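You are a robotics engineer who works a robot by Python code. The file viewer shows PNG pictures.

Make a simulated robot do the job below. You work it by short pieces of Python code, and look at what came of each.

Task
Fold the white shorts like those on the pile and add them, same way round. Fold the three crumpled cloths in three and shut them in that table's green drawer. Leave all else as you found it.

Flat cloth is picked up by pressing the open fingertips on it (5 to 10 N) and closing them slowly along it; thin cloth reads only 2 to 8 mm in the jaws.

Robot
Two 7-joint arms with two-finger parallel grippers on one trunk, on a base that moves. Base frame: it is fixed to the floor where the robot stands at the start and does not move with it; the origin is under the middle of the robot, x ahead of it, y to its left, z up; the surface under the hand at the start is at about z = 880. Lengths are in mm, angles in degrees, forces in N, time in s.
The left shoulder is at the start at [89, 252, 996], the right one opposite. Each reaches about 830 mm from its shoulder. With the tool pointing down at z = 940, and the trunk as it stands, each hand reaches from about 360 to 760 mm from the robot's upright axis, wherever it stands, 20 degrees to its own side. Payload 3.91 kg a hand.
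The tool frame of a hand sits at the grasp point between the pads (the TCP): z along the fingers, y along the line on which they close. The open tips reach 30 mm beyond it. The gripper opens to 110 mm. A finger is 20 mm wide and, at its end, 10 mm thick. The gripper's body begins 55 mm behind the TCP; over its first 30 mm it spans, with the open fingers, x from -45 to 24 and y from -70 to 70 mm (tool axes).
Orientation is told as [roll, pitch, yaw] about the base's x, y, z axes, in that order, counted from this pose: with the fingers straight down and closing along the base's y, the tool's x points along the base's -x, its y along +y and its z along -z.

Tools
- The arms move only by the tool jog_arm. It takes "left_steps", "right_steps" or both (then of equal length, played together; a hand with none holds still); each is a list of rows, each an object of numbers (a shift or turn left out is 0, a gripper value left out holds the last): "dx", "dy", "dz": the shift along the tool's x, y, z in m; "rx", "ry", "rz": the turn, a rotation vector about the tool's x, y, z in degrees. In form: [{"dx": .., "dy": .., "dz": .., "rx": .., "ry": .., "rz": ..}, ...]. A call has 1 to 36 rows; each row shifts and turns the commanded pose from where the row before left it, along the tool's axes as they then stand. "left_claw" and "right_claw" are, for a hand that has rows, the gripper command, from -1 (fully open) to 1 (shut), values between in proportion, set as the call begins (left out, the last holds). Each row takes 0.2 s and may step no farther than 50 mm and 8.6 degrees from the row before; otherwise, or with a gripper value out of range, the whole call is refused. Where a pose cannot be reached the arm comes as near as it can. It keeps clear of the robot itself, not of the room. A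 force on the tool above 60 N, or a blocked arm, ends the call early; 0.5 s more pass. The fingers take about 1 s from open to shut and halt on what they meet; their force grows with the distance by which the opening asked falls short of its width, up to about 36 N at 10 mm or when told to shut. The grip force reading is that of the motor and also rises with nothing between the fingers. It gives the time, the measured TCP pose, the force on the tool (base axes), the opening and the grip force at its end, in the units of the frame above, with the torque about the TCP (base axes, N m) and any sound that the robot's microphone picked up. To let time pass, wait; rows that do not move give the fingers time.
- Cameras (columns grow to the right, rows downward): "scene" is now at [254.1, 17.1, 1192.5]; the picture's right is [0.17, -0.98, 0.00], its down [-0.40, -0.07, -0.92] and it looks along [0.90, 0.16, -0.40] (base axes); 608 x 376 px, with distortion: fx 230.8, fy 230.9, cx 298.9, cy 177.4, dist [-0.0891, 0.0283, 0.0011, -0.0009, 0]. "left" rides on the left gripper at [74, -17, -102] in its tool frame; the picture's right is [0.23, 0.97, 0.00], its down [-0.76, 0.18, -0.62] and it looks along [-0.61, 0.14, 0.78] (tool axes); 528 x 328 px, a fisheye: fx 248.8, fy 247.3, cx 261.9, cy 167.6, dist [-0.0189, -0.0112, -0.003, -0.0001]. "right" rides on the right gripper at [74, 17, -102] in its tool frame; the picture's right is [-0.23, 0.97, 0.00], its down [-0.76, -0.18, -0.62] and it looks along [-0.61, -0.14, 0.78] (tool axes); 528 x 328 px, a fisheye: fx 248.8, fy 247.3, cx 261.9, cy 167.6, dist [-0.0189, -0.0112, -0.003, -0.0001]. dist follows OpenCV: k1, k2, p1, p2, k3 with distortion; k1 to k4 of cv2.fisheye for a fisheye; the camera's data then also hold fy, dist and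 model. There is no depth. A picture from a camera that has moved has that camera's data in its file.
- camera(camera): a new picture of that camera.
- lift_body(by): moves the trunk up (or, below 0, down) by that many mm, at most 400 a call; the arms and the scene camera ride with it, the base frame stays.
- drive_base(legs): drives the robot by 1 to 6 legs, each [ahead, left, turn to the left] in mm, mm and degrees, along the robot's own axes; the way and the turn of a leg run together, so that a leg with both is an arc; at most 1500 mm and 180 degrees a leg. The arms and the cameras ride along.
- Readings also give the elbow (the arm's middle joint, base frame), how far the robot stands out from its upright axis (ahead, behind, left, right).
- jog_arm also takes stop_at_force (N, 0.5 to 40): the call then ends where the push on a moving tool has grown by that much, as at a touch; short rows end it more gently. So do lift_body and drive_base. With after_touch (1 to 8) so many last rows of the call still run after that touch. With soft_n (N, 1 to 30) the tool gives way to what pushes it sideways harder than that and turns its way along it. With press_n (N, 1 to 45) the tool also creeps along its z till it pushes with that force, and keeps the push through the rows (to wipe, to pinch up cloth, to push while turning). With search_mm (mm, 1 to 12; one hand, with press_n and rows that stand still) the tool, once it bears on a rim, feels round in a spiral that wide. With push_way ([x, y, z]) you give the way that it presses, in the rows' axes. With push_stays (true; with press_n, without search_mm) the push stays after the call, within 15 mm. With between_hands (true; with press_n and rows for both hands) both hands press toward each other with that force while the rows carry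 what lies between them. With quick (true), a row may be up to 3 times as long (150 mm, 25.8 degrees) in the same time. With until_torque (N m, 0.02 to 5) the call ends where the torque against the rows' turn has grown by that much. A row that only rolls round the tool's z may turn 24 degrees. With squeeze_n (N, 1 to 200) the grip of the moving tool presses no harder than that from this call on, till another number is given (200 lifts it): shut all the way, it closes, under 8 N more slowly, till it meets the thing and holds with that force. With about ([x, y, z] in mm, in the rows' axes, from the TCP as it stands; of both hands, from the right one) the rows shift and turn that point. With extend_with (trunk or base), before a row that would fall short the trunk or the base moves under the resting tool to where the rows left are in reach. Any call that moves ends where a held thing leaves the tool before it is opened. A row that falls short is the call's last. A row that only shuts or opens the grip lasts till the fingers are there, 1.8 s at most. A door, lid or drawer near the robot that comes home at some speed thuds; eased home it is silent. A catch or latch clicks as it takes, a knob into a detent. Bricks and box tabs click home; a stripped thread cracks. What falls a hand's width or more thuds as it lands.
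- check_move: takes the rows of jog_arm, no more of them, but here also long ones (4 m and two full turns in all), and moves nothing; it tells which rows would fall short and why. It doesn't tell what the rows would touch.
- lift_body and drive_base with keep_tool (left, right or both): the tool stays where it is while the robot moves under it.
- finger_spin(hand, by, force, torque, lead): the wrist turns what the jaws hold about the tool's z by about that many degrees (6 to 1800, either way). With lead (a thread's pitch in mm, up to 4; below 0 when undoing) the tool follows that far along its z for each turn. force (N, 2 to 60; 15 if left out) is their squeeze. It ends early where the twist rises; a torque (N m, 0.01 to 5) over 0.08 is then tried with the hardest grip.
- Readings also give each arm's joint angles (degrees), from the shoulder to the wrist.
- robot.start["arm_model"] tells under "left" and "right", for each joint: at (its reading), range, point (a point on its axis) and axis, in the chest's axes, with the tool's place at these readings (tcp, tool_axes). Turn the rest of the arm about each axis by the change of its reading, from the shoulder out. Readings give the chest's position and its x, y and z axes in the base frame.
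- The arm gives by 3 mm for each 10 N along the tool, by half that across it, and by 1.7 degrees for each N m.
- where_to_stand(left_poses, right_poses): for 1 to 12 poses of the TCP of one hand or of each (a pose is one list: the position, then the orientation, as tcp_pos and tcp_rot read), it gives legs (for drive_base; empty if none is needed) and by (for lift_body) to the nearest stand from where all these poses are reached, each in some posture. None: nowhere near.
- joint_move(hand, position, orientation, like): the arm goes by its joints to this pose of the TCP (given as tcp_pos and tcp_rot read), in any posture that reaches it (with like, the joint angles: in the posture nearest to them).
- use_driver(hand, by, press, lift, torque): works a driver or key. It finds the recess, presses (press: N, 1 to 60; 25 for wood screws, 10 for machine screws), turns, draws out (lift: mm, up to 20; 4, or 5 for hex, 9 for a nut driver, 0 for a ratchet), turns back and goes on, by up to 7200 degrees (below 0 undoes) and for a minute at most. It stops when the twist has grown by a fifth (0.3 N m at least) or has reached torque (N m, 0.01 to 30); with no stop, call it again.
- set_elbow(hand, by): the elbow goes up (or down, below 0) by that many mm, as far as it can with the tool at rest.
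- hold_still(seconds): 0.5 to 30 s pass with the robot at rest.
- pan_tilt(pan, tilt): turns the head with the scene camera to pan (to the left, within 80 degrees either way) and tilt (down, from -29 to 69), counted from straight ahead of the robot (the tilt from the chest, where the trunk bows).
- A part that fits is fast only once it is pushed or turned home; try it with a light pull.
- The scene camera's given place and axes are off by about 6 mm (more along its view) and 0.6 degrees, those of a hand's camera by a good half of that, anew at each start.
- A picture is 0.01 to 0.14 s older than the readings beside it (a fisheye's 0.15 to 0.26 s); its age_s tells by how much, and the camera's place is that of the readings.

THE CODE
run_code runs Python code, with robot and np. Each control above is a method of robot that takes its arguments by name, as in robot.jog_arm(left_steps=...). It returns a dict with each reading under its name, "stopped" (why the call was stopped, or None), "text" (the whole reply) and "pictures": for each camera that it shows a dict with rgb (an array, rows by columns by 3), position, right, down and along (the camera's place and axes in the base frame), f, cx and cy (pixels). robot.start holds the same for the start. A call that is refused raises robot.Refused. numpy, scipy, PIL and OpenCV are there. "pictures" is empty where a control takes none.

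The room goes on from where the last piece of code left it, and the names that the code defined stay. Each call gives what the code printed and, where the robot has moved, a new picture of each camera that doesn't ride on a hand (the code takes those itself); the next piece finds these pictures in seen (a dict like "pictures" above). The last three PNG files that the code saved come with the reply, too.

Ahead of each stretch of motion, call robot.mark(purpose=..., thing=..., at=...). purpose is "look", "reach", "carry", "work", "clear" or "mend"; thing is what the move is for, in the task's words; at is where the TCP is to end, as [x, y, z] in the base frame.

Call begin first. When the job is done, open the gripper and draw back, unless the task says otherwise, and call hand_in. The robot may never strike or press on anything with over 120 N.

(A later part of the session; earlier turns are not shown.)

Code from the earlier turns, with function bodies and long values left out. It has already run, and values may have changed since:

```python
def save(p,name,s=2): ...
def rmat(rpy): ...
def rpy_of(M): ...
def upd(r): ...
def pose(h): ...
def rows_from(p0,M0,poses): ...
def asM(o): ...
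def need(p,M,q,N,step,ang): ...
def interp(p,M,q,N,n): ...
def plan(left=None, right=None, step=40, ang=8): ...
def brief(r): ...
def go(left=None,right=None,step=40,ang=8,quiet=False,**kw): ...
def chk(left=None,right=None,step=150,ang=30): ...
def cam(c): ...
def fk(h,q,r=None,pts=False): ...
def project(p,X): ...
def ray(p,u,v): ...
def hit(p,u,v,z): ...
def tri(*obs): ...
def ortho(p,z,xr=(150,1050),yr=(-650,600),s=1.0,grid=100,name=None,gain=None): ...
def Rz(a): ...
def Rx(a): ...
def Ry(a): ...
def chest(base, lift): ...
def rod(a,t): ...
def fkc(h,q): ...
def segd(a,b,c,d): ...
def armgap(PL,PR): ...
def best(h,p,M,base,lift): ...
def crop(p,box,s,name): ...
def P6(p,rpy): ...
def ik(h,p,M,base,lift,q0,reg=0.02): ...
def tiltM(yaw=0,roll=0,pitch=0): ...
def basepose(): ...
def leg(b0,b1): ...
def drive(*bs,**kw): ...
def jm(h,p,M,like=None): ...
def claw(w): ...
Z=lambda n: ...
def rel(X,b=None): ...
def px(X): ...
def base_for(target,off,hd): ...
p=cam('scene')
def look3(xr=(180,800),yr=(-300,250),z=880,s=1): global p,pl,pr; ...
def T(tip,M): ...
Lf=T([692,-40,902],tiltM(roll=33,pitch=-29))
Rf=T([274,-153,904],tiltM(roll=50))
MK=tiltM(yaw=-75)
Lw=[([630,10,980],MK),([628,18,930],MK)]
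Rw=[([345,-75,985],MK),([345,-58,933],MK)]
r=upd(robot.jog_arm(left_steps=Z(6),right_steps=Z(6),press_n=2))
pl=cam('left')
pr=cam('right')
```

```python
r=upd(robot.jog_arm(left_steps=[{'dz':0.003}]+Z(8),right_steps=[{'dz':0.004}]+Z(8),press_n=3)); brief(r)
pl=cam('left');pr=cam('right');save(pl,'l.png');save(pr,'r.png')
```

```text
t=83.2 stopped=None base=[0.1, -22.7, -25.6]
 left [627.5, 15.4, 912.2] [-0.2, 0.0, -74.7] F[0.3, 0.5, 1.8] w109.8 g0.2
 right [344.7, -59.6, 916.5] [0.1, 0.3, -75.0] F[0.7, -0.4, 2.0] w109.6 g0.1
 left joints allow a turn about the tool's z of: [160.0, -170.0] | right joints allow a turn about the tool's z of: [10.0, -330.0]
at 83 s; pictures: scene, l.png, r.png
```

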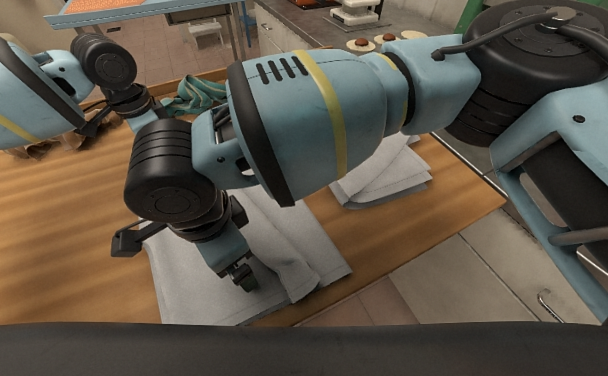

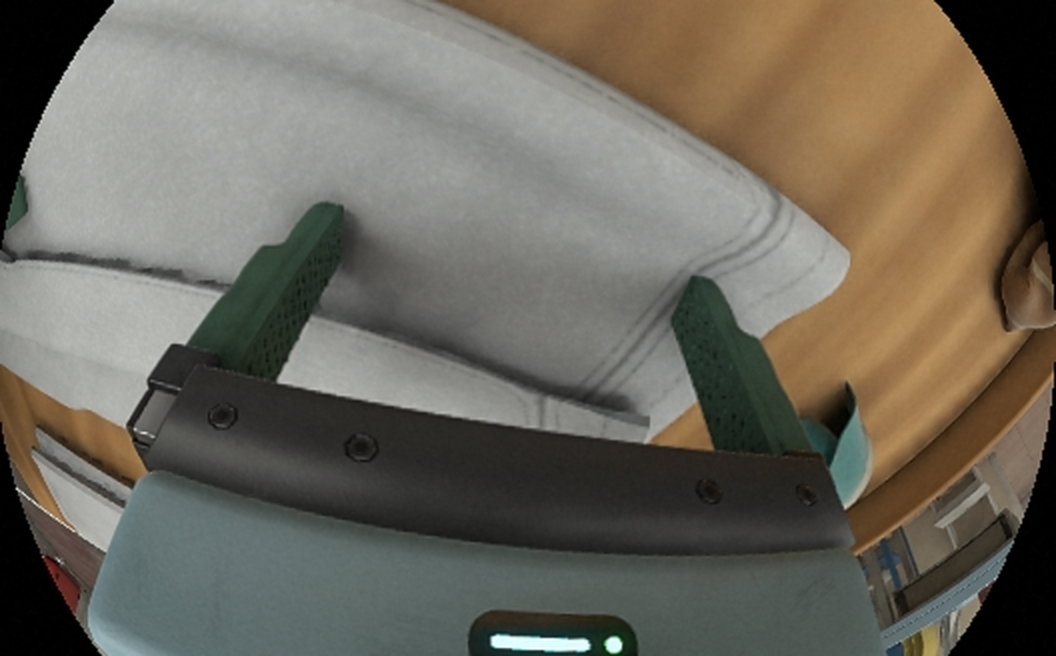

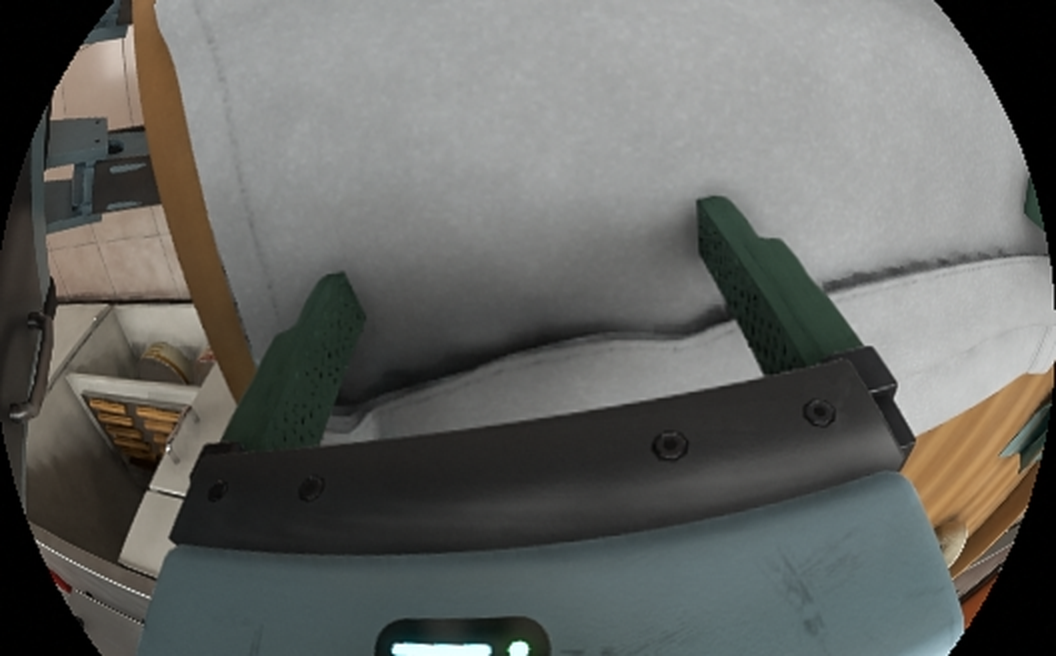

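```python
robot.mark(purpose='mend',thing='white shorts',at=[365,-245,920])
r=go(left=[([628,13,916],MK),([638,-85,916],MK)],right=[([345,-62,920],MK),([355,-160,920],MK)],step=12)
pl=cam('left');pr=cam('right');save(pl,'l.png');save(pr,'r.png'); p=cam('scene'); crop(p,(130,70,400,330),4,'b.png')
```

```text
t=85.7 stopped=None base=[0.1, -22.7, -25.6]
 left [637.8, -85.3, 915.4] [-0.1, 0.0, -75.2] F[0.0, 0.6, 0.1] w109.8 g0.3
 right [356.0, -159.8, 919.5] [-0.2, -0.1, -75.0] F[0.3, 0.2, 0.0] w109.6 g0.0
 left joints allow a turn about the tool's z of: [160.0, -170.0] | right joints allow a turn about the tool's z of: [20.0, -320.0]
at 86 s; pictures: scene, l.png, r.png, b.png
```

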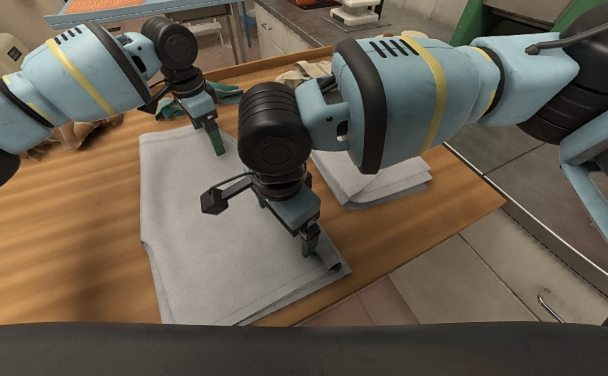

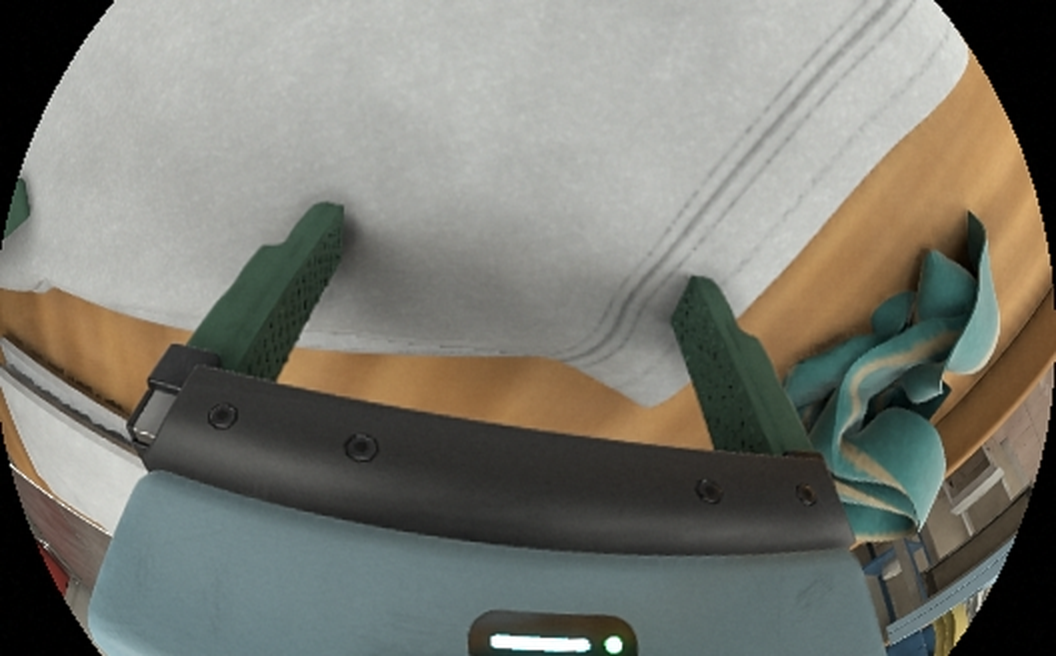

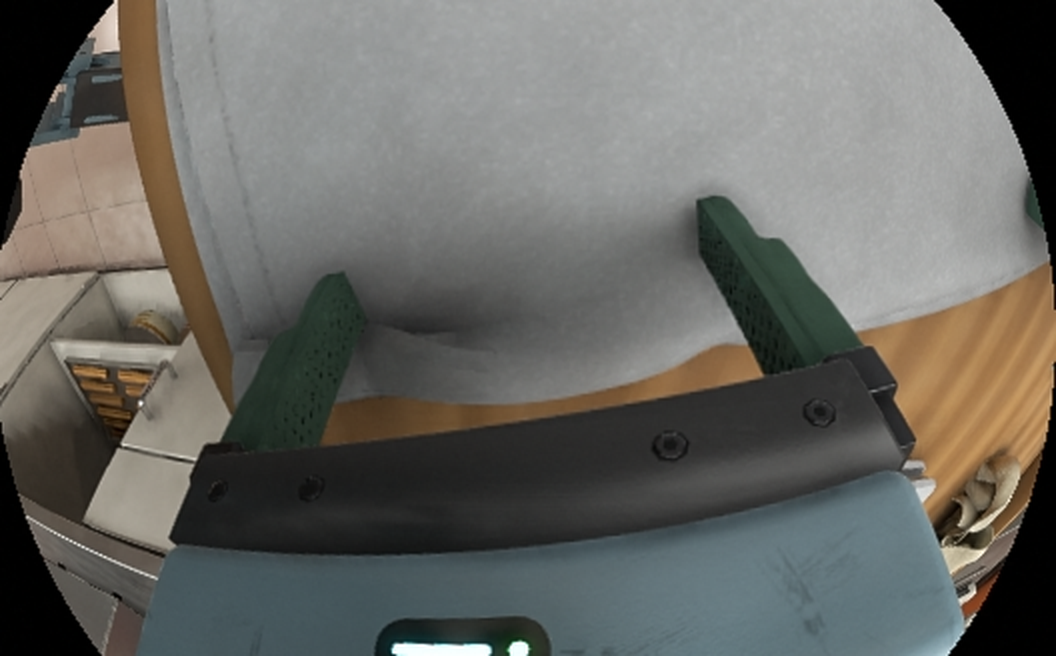

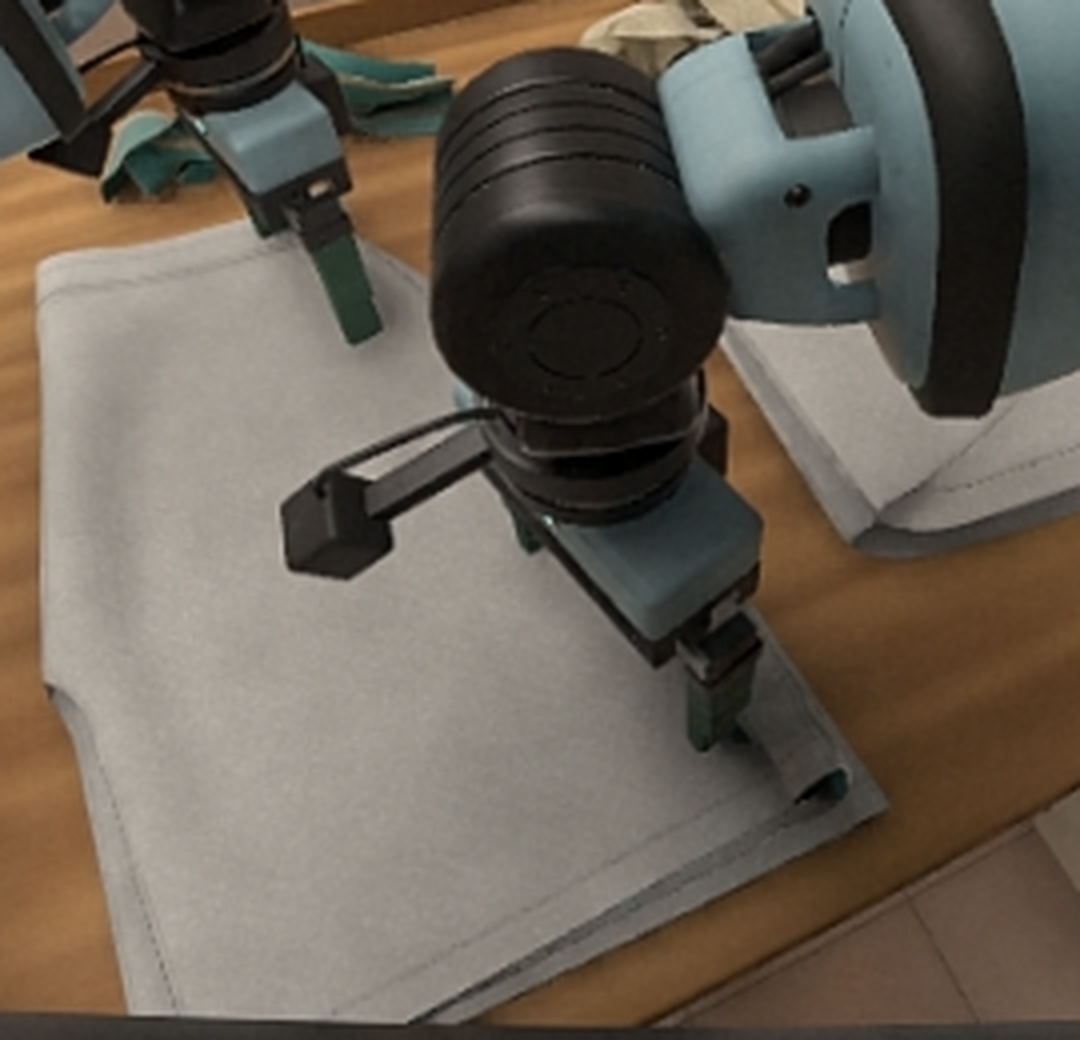

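```python
r=go(left=[([638,-90,950],MK),([560,10,1000],tiltM(yaw=-85))],right=[([350,-205,920],MK),([345,-245,920],MK)],step=14,ang=8)
robot.mark(purpose='reach',thing='white shorts',at=[451,-160,905])
r=go(left=[([520,60,1010],tiltM(yaw=-90))],right=[([345,-290,1030],tiltM(yaw=-45))],step=35)
look3(); crop(p,(130,70,400,330),4,'b.png')
```

```text
t=89.1 stopped=None base=[0.1, -22.6, -25.6]
 left [560.7, 11.1, 999.2] [0.5, 0.0, -85.0] F[0.2, 0.1, -0.2] w109.8 g0.1
 right [344.4, -243.8, 919.5] [0.1, -0.1, -75.0] F[0.4, 0.1, -0.4] w109.6 g0.1
 left joints allow a turn about the tool's z of: [160.0, -170.0] | right joints allow a turn about the tool's z of: [30.0, -310.0]
t=90.5 stopped=None base=[0.1, -22.7, -25.6]
 left [520.1, 59.5, 1010.3] [0.0, 0.1, -89.9] F[0.2, 0.1, -0.1] w109.8 g0.0
 right [345.7, -290.9, 1030.3] [-0.1, 0.0, -44.9] F[0.1, 0.2, -0.3] w109.6 g0.0
 left joints allow a turn about the tool's z of: [160.0, -180.0] | right joints allow a turn about the tool's z of: [80.0, -280.0]
at 91 s; pictures: scene, a.png, b.png
```

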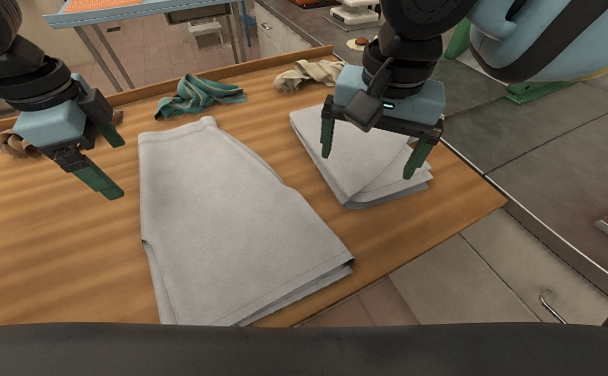

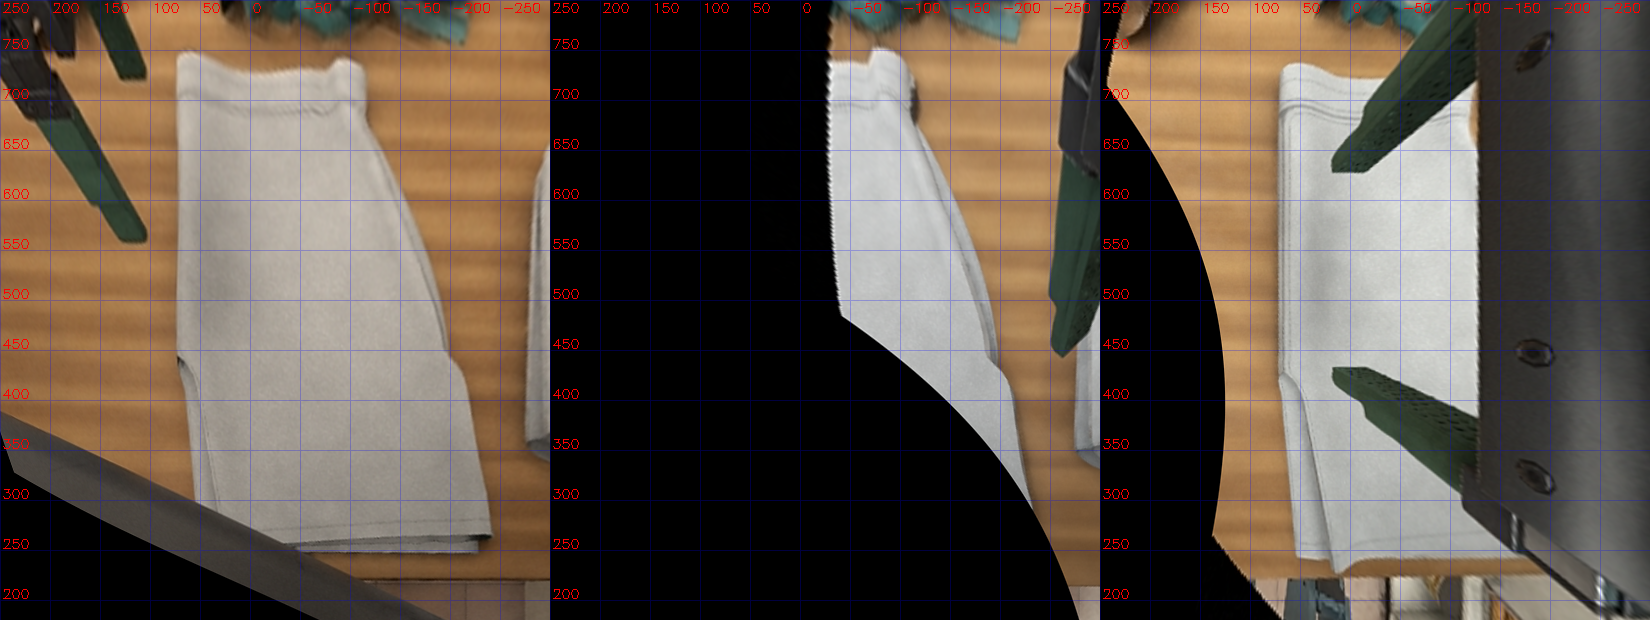

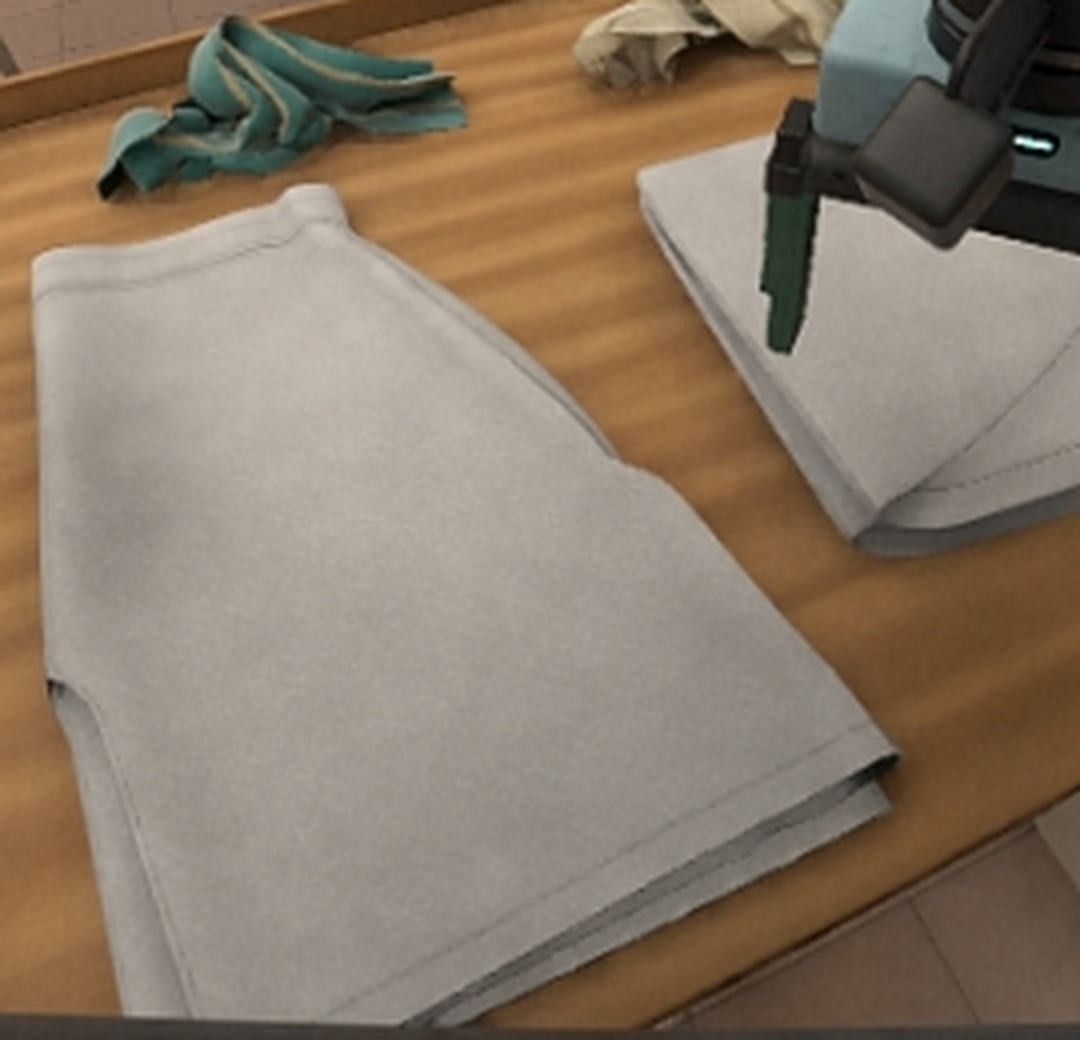

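```python
save(pr,'r.png'); crop(p,(180,100,250,150),12,'b.png')
def emu(world_pose,bsim):
    # express a pose planned for base pose bsim in the present base pose
    q,M=world_pose; b=basepose(); Rr=Rz(b[2]-bsim[2])
    return (Rr@(np.array(q,float)-[bsim[0],bsim[1],0])+[b[0],b[1],0], Rr@asM(M))
MLg=tiltM(yaw=-90); MRg=tiltM(yaw=90)
Lw=[([451,60,1000],MLg),([451,35,915],MLg),([451,35,1170],MLg)]
Rw=[([420,-200,1000],tiltM(yaw=45)),([451,-160,915],MRg),([451,-160,1170],MRg)]
chk(left=Lw,right=Rw,step=60,ang=15)
```

```text
every row is in reach
at 91 s; pictures: scene, r.png, b.png
```

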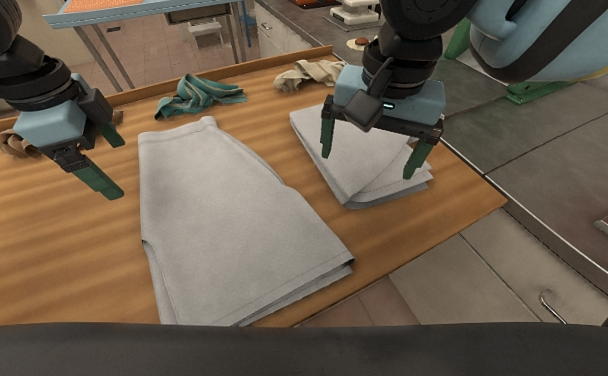

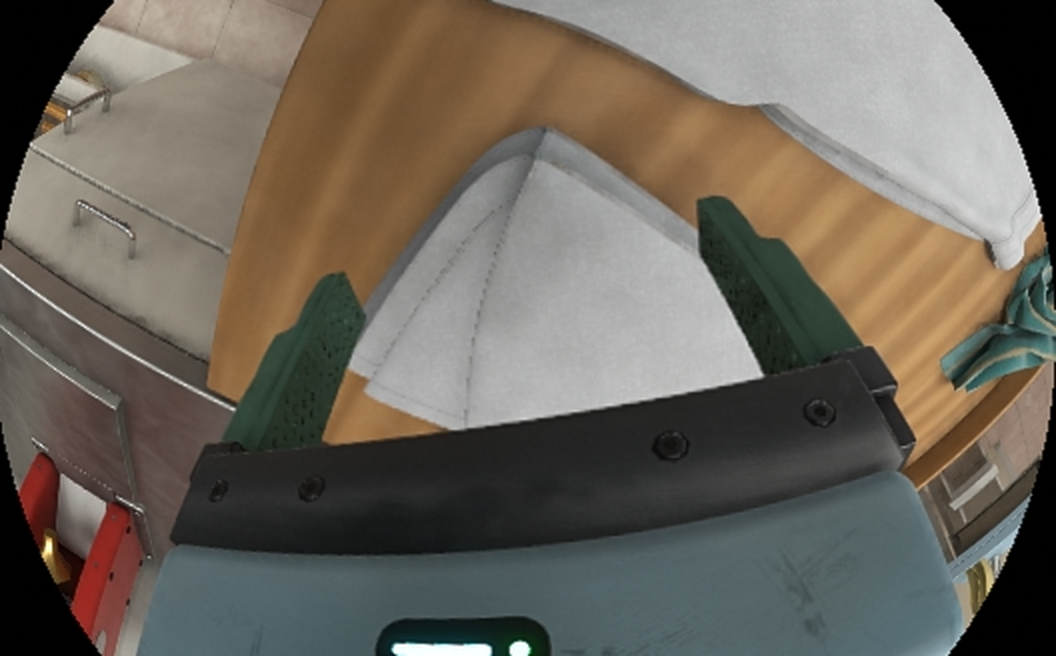

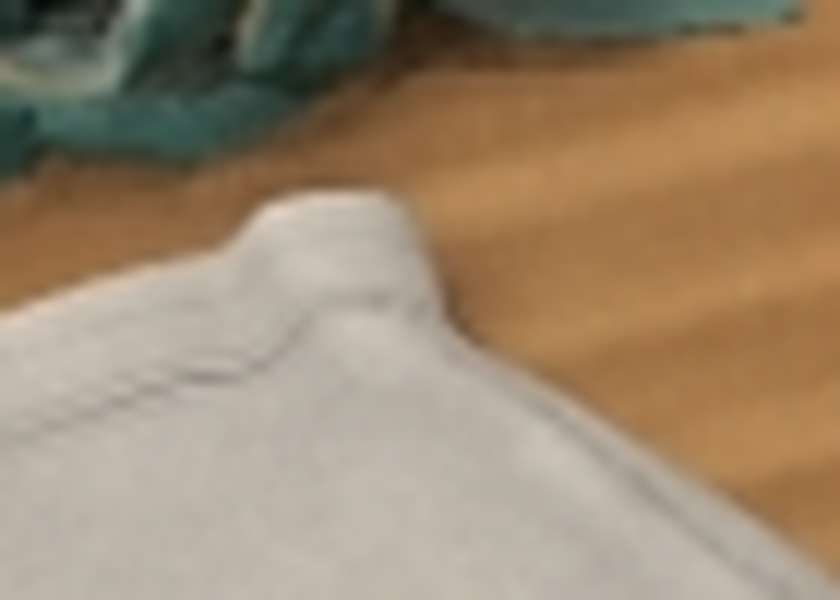

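```python
robot.mark(purpose='reach',thing='white shorts',at=[451,-158,915])
r=go(left=[([460,45,985],MLg),([451,32,924],MLg)],right=[([425,-200,995],tiltM(yaw=55)),([451,-158,928],MRg)],step=30,ang=8.4)
r=upd(robot.jog_arm(left_steps=Z(8),right_steps=Z(8),press_n=8)); brief(r)
pl=cam('left');pr=cam('right');save(pl,'l.png');save(pr,'r.png')
```

```text
t=95.0 stopped=None base=[0.1, -22.6, -25.6]
 left [450.5, 32.4, 924.1] [-0.2, -0.3, -90.3] F[0.1, 0.3, -0.1] w109.8 g0.0
 right [451.4, -158.3, 929.1] [-0.1, 0.1, 89.9] F[0.0, 0.0, 0.2] w109.6 g0.0
 left joints allow a turn about the tool's z of: [180.0, -160.0] | right joints allow a turn about the tool's z of: [200.0, -140.0]
t=96.8 stopped=None base=[0.1, -22.7, -25.6]
 left [450.5, 33.0, 910.7] [-0.2, -0.4, -90.3] F[1.0, 1.0, 7.7] w109.8 g0.1
 right [451.6, -158.2, 915.6] [-0.1, 0.1, 89.9] F[1.1, -0.2, 7.8] w109.6 g0.1
 left joints allow a turn about the tool's z of: [180.0, -160.0] | right joints allow a turn about the tool's z of: [200.0, -140.0]
at 97 s; pictures: scene, l.png, r.png
```

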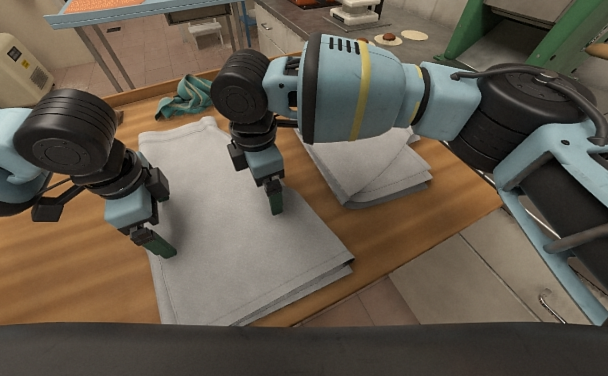

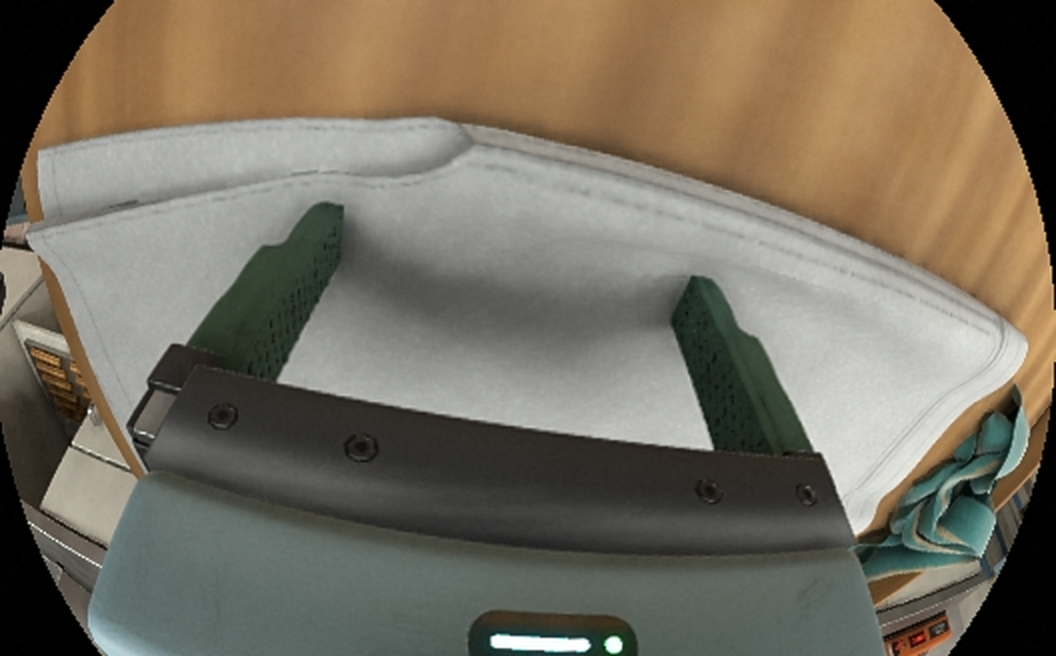

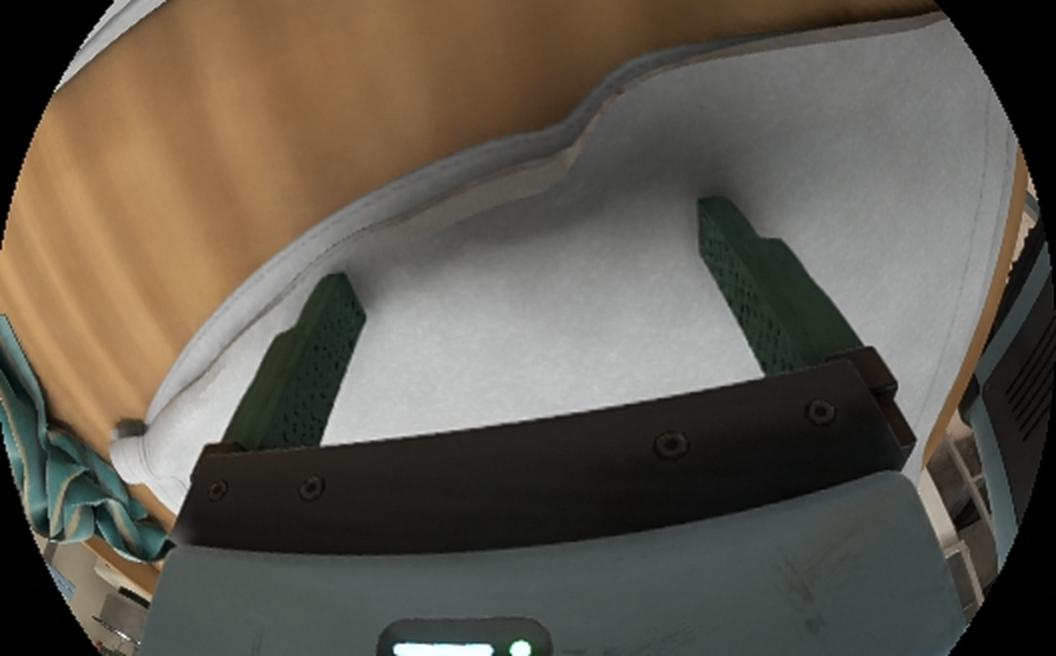

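```python
robot.mark(purpose='work',thing='white shorts',at=[451,-158,915])
r=upd(robot.jog_arm(left_steps=Z(16),right_steps=Z(16),press_n=8,left_claw=1,right_claw=1,squeeze_n=7)); brief(r)
pl=cam('left');pr=cam('right');save(pl,'l.png');save(pr,'r.png')
```

```text
t=105.1 stopped=None base=[0.1, -22.7, -25.6]
 left [450.0, 32.0, 911.4] [-0.3, -0.3, -90.3] F[0.3, -1.0, 7.3] w19.4 g3.9
 right [450.7, -157.9, 916.0] [-0.3, -0.3, 90.0] F[-1.0, 0.6, 6.6] w15.2 g4.7
 left joints allow a turn about the tool's z of: [180.0, -160.0] | right joints allow a turn about the tool's z of: [200.0, -140.0]
at 105 s; pictures: scene, l.png, r.png
```

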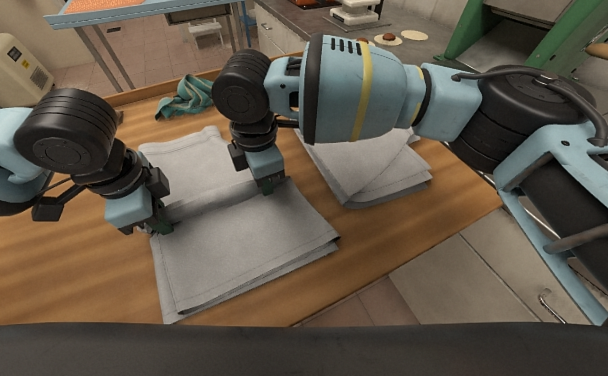

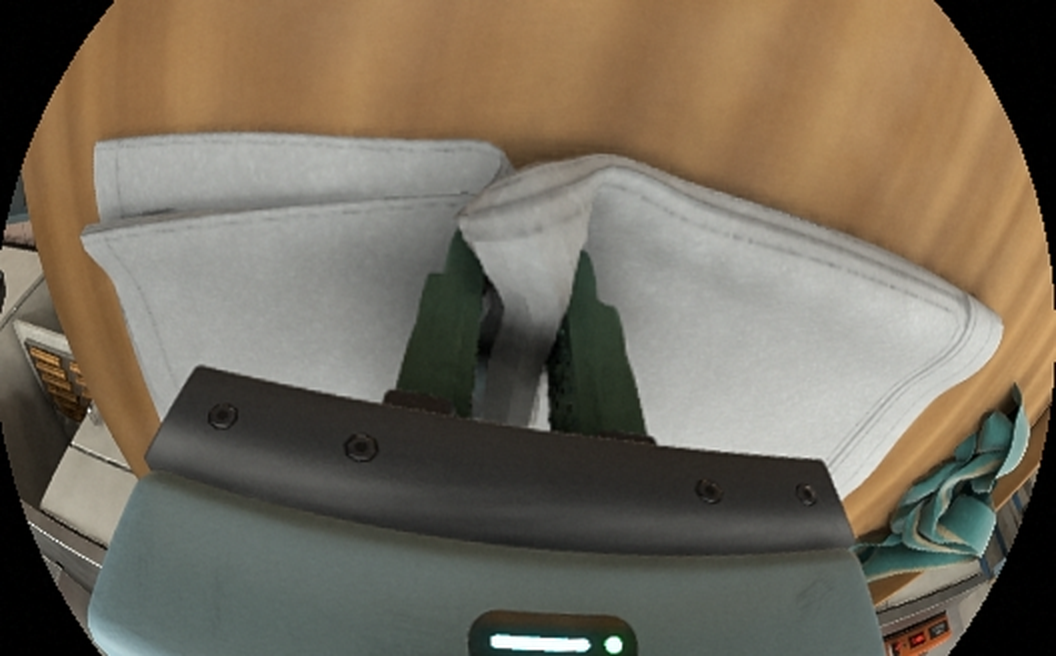

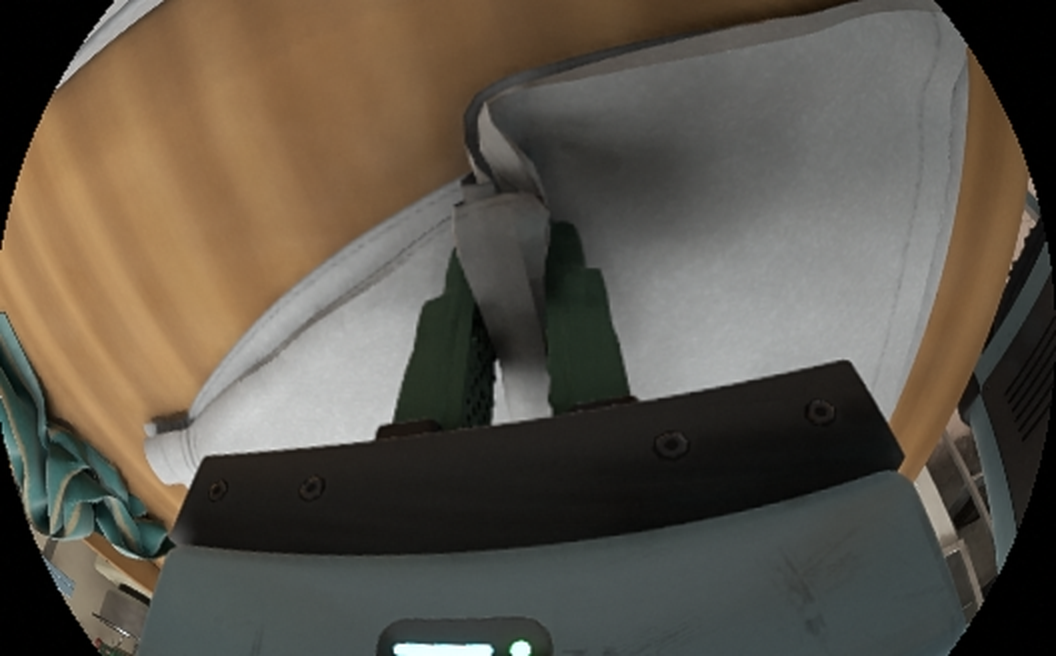

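```python
robot.mark(purpose='carry',thing='white shorts',at=[451,-158,1010])
r=upd(robot.jog_arm(left_steps=Z(3),right_steps=Z(3),left_claw=1,right_claw=1,squeeze_n=18)); brief(r)
r=go(left=[([450,32,1005],MLg)],right=[([451,-158,1010],MRg)],step=14)
pl=cam('left');pr=cam('right');save(pl,'l.png');save(pr,'r.png')
```

```text
t=106.0 stopped=None base=[0.1, -22.6, -25.6]
 left [450.5, 31.6, 912.3] [0.0, -0.3, -90.2] F[1.5, 0.8, 10.1] w13.9 g14.6
 right [450.2, -157.7, 916.0] [-0.1, -0.1, 90.1] F[-1.5, 0.4, 6.0] w12.7 g17.6
 left joints allow a turn about the tool's z of: [180.0, -160.0] | right joints allow a turn about the tool's z of: [200.0, -140.0]
t=107.9 stopped=None base=[0.1, -22.7, -25.6]
 left [450.2, 31.8, 1000.3] [-0.2, 0.4, -90.1] F[0.3, -0.6, -0.8] w11.6 g15.6
 right [451.6, -158.3, 1006.0] [-0.1, 0.0, 89.6] F[0.2, 0.9, -1.2] w12.5 g16.3
 left joints allow a turn about the tool's z of: [180.0, -160.0] | right joints allow a turn about the tool's z of: [220.0, -140.0]
at 108 s; pictures: scene, l.png, r.png
```

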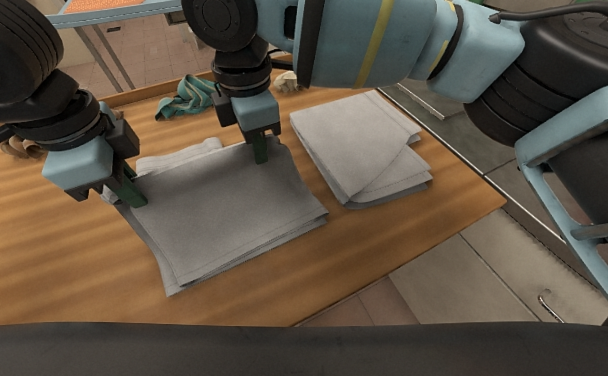

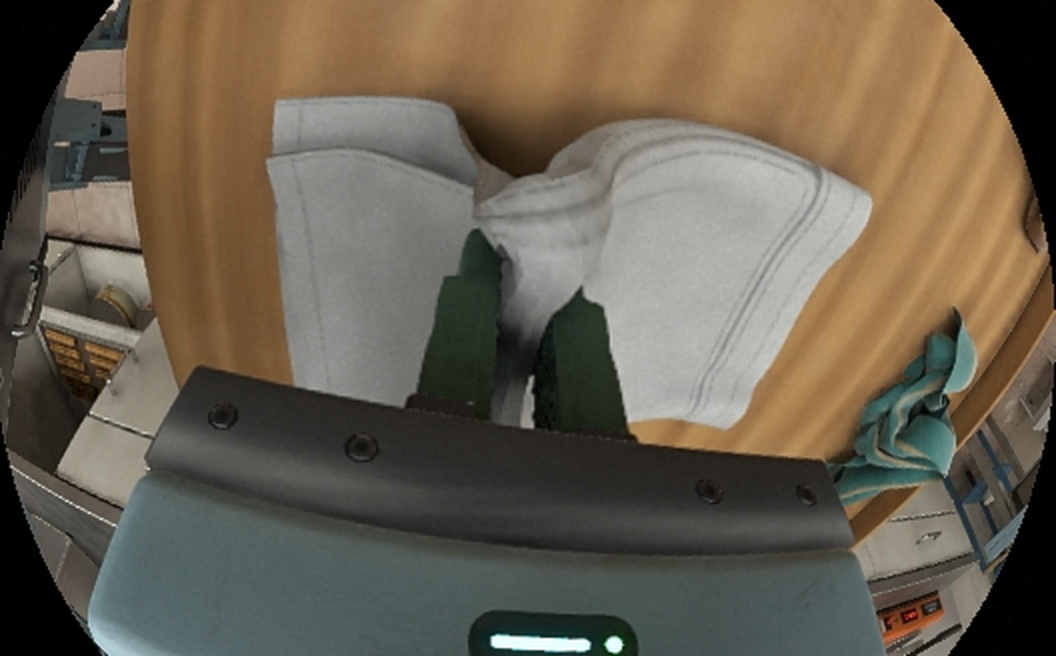

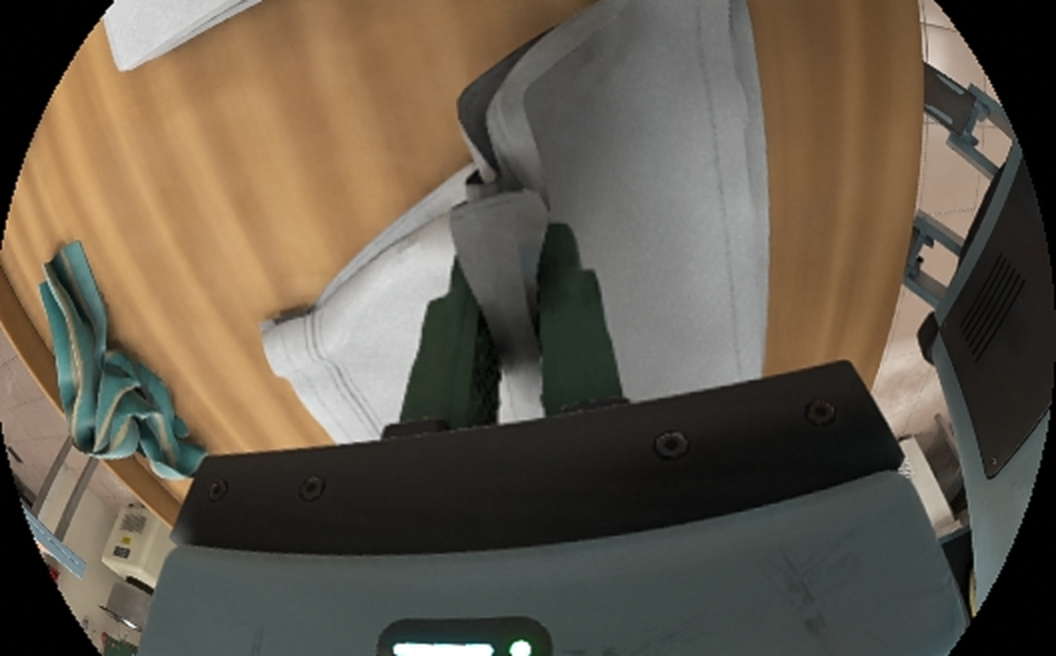

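```python
def pair(c,psi,phi,half=95,dzR=4.7):
    Rr=Rz(psi); G=Rr@Ry(-phi); c=np.array(c,float); e=Rr@np.array([0,half,0.])
    return T(c+e,G@MLg), T(c-e+[0,0,dzR],G@MRg)
def pairs(keys,n):
    out=[]
    for (a,b_),m in zip(zip(keys[:-1],keys[1:]),n):
        for i in range(1,m+1):
            v=np.array(a,float)+(np.array(b_,float)-a)*i/m; out.append(pair(v[:3],v[3],v[4]))
    return [o[0] for o in out],[o[1] for o in out]
L1,R1=pairs([[451,-63,970,0,0],[451,-63,1150,0,0]],[2])
b0=basepose(); bs=np.array([10,-120,-32.])
c1=Rz(bs[2])@rel([451,-63,1150])+[bs[0],bs[1],0]; ps1=bs[2]-b0[2]; print(c1,ps1)
L2,R2=pairs([[*c1,ps1,0],[480,-380,1155,-55,30],[493,-535,1140,-90,50],[493,-515,1090,-90,52],[493,-330,912,-90,60]],[6,5,1,6])
chk(left=L1+[emu(x,bs) for x in L2],right=R1+[emu(x,bs) for x in R2],step=150,ang=30)
```

```text
[ 453.59775678 -210.31018867 1150.        ] -6.399999999999999
right hand would fall short: row 18, 19, 20 (row 18: the arm would meet the robot's body; short by 20.0 mm and 1.0 degrees; no clear posture reaches the last pose from here; it does with the base 0.0 mm ahead and 100.0 to the left; it does with the tool turned by [30.0, 3.0, 0.0] degrees about the base axes; with extend_with the robot looks for a place from which the rows are in reach)
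at 108 s; pictures: scene
```

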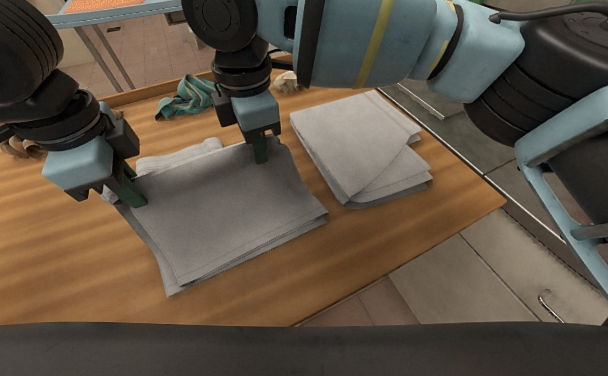

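```python
def trial(bs,phi=60):
    bs=np.array(bs,float); c1=Rz(bs[2])@rel([451,-63,1150])+[bs[0],bs[1],0]; ps1=bs[2]-basepose()[2]
    L2,R2=pairs([[*c1,ps1,0],[480,-400,1155,-60,35],[493,-535,1140,-90,phi-5],[493,-515,1090,-90,phi-5],[493,-330,912,-90,phi]],[6,5,1,6])
    print(bs,phi,end=' '); chk(left=L1+[emu(x,bs) for x in L2],right=R1+[emu(x,bs) for x in R2],step=150,ang=30)
for bs in ([0,-22,-25.6],[5,-20,-40],[5,-50,-45],[5,0,-50],[0,-70,-38],[10,30,-55]): trial(bs)
```

```text
[  0.  -22.  -25.6] 60 left hand would fall short: row 11, 12, 13, 14, 15 (row 11: the arm would meet the robot's body; short by 19.0 mm and 4.0 degrees; another posture of the arm reaches the last pose; with extend_with the robot looks for a place from which the rows are in reach)
[  5. -20. -40.] 60 right hand would fall short: row 19, 20 (row 19: the arm would meet the robot's body; short by 7.0 mm and 0.0 degrees; no clear posture reaches the last pose from here; it does with the base 0.0 mm ahead and 100.0 to the left; it does with the tool turned by [15.0, 4.0, 0.0] degrees about the base axes; with extend_with the robot looks for a place from which the rows are in reach)
[  5. -50. -45.] 60 right hand would fall short: row 17, 18, 19, 20 (row 17: the arm would meet the robot's body; short by 19.0 mm and 0.0 degrees; no clear posture reaches the last pose from here; it does with the base -71.0 mm ahead and 71.0 to the left; it does with the tool turned by [24.0, -3.0, 18.0] degrees about the base axes; with extend_with the robot looks for a place from which the rows are in reach)
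[  5.   0. -50.] 60 right hand would fall short: row 18, 19, 20 (row 18: the arm would meet the robot's body; short by 31.0 mm and 1.0 degrees; no clear posture reaches the last pose from here; it does with the base 0.0 mm ahead and 100.0 to the left; it does with the tool turned by [24.0, -1.0, 18.0] degrees about the base axes; with extend_with the robot looks for a place from which the rows are in reach)
[  0. -70. -38.] 60 right hand would fall short: row 18, 19, 20 (row 18: the arm would meet the robot's body; short by 20.0 mm and 0.0 degrees; no clear posture reaches the last pose from here; it does with the base 0.0 mm ahead and 100.0 to the left; it does with the tool turned by [29.0, 7.0, 0.0] degrees about the base axes; with extend_with the robot looks for a place from which the rows are in reach)
[ 10.  30. -55.] 60 right hand would fall short: row 13, 18, 19, 20 (row 13: the arm would meet the robot's body; short by 6.0 mm and 3.0 degrees; no clear posture reaches the last pose from here; it does with the base 0.0 mm ahead and 100.0 to the left; it does with the tool turned by [4.0, -7.0, 13.0] degrees about the base axes; with extend_with the robot looks for a place from which the rows are in reach)
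at 108 s; pictures: scene
```

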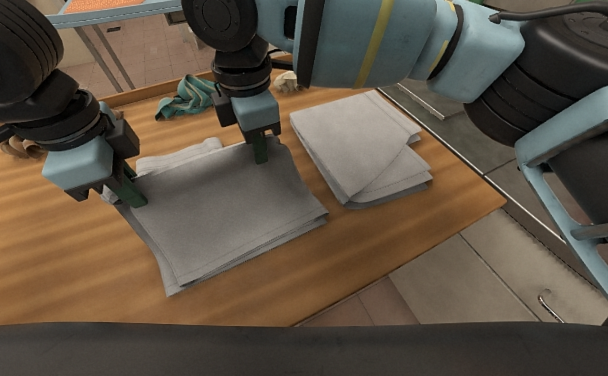

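```python
for bs in ([0,-22,-33],[-20,-30,-35],[-30,-30,-40],[0,10,-38],[-20,0,-42]): trial(bs)
for bs in ([0,-22,-33],[0,-22,-38]): trial(bs,52)
```

```text
[  0. -22. -33.] 60 left hand would fall short: row 13, 14 (row 13: the arm would meet the robot's body; short by 29.0 mm and 6.0 degrees; another posture of the arm reaches the last pose; with extend_with the robot looks for a place from which the rows are in reach)
[-20. -30. -35.] 60 left hand would fall short: row 13, 14 (row 13: the arm is stretched; short by 23.0 mm and 5.0 degrees; another posture of the arm reaches the last pose; with extend_with the robot looks for a place from which the rows are in reach)
right hand would fall short: row 20 (row 20: the arm would meet the robot's body; short by 32.0 mm and 1.0 degrees; the last pose is in reach with the trunk moved by 100.0 mm; with extend_with the robot looks for a place from which the rows are in reach)
[-30. -30. -40.] 60 right hand would fall short: row 19, 20 (row 19: the arm would meet the robot's body; short by 43.0 mm and 1.0 degrees; no clear posture reaches the last pose from here; it does with the base 0.0 mm ahead and 100.0 to the left; it does with the tool turned by [12.0, -2.0, 9.0] degrees about the base axes; with extend_with the robot looks for a place from which the rows are in reach)
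[  0.  10. -38.] 60 left hand would fall short: row 13, 14 (row 13: the arm is stretched; short by 29.0 mm and 6.0 degrees; another posture of the arm reaches the last pose; with extend_with the robot looks for a place from which the rows are in reach)
[-20.   0. -42.] 60 left hand would fall short: row 13 (row 13: the arm is stretched; short by 11.0 mm and 2.0 degrees; another posture of the arm reaches the last pose; with extend_with the robot looks for a place from which the rows are in reach)
right hand would fall short: row 19, 20 (row 19: the arm would meet the robot's body; short by 20.0 mm and 0.0 degrees; no clear posture reaches the last pose from here; it does with the base 0.0 mm ahead and 100.0 to the left; it does with the tool turned by [14.0, 4.0, 0.0] degrees about the base axes; with extend_with the robot looks for a place from which the rows are in reach)
[  0. -22. -33.] 52 left hand would fall short: row 12, 13, 14 (row 12: the arm is stretched; short by 18.0 mm and 3.0 degrees; another posture of the arm reaches the last pose; with extend_with the robot looks for a place from which the rows are in reach)
[  0. -22. -38.] 52 left hand would fall short: row 13, 14 (row 13: the arm is stretched; short by 24.0 mm and 4.0 degrees; another posture of the arm reaches the last pose; with extend_with the robot looks for a place from which the rows are in reach)
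at 108 s; pictures: scene
```

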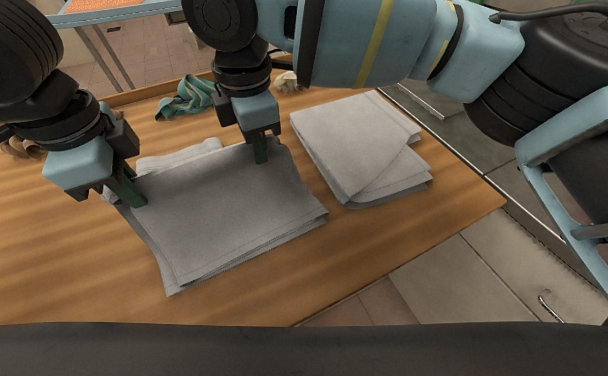

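```python
def trial(bs,phi=60,phi0=72):
    bs=np.array(bs,float); c1=Rz(bs[2])@rel([451,-63,1150])+[bs[0],bs[1],0]; ps1=bs[2]-basepose()[2]
    L2,R2=pairs([[*c1,ps1,0],[480,-390,1150,-60,50],[493,-522,1130,-90,phi0],[493,-502,1085,-90,phi0],[493,-330,912,-90,phi]],[8,6,2,10])
    print(bs,phi,end=' '); chk(left=L1+[emu(x,bs) for x in L2],right=R1+[emu(x,bs) for x in R2],step=150,ang=30)
for bs in ([0,-22,-33],[0,-35,-33],[0,-22,-36],[0,-45,-30]): trial(bs)
```

```text
[  0. -22. -33.] 60 every row is in reach
[  0. -35. -33.] 60 right hand would fall short: row 28 (row 28: the arm would meet the robot's body; short by 24.0 mm and 1.0 degrees; the last pose is in reach with the trunk moved by 50.0 mm; with extend_with the robot looks for a place from which the rows are in reach)
[  0. -22. -36.] 60 right hand would fall short: row 27, 28 (row 27: the arm would meet the robot's body; short by 9.0 mm and 0.0 degrees; the last pose is in reach with the trunk moved by 50.0 mm; with extend_with the robot looks for a place from which the rows are in reach)
[  0. -45. -30.] 60 every row is in reach
at 108 s; pictures: scene
```

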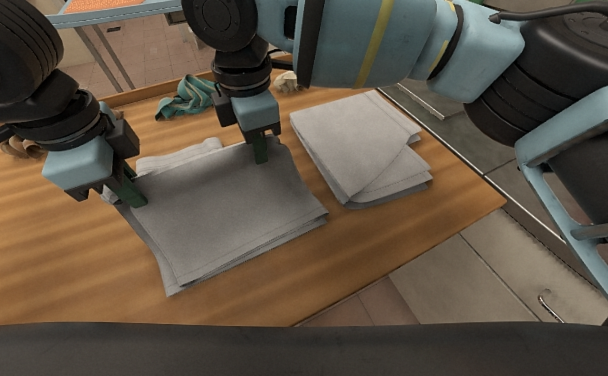

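```python
robot.mark(purpose='carry',thing='white shorts',at=[451,-158,1185])
r=upd(robot.lift_body(by=60)); brief(r)
Lp,Rp=pair([451,-63,1150],0,0)
r=go(left=[Lp],right=[Rp],step=20)
r=drive([0,-35,-32])
def mid():
    (a,A),(b_,B)=pose('left'),pose('right'); ta=a+30*A[:,2]; tb=b_+30*B[:,2]; d=ta-tb
    return (ta+tb)/2-[0,0,2.35], np.degrees(np.arctan2(-d[0],d[1])), np.linalg.norm(d[:2])
c1,ps1,w=mid(); print(c1,ps1,w)
keys=[[*c1,ps1,0],[480,-390,1150,-60,50],[493,-522,1130,-90,72],[493,-502,1085,-90,72],[493,-330,912,-90,60],[493,-275,944,-90,60],[493,-260,1020,-90,40]]
L2,R2=pairs(keys,[8,6,2,10,3,3]); chk(left=L2,right=R2)
pl=cam('left');pr=cam('right');save(pl,'l.png');save(pr,'r.png')
```

```text
t=109.3 stopped=None base=[0.1, -22.7, -25.6]
 left [450.2, 31.5, 1060.1] [-0.2, 0.2, -90.0] F[0.2, -0.2, -1.2] w11.6 g15.6
 right [452.2, -158.4, 1065.0] [0.2, 0.0, 89.7] F[0.1, 1.0, -1.1] w12.5 g16.3
t=111.3 stopped=None base=[-0.0, -22.6, -25.6]
 left [451.0, 32.2, 1180.5] [-0.2, 0.3, -89.9] F[0.0, -1.0, -1.5] w11.6 g15.9
 right [450.0, -158.1, 1185.5] [-0.1, -0.1, 90.1] F[0.0, 1.6, -1.8] w12.5 g16.0
 left joints allow a turn about the tool's z of: [180.0, -170.0] | right joints allow a turn about the tool's z of: [220.0, -130.0]
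t=112.9 stopped=None base=[1.9, -31.8, -31.8]
 left [453.8, -31.4, 1180.2] [-0.1, 0.1, -96.3] F[0.0, -1.4, -1.5] w11.6 g15.6
 right [432.0, -220.7, 1185.3] [-0.1, -0.1, 83.7] F[0.8, 1.5, -1.3] w12.5 g16.0
[ 442.90574566 -125.99795643 1150.40009139] -6.53781990461801 190.55065831196987
right hand would fall short: row 28, 29, 30 (row 28: the arm would meet the robot's body; short by 24.0 mm and 0.0 degrees; another posture of the arm reaches the last pose; with extend_with the robot looks for a place from which the rows are in reach)
at 114 s; pictures: scene, l.png, r.png
```

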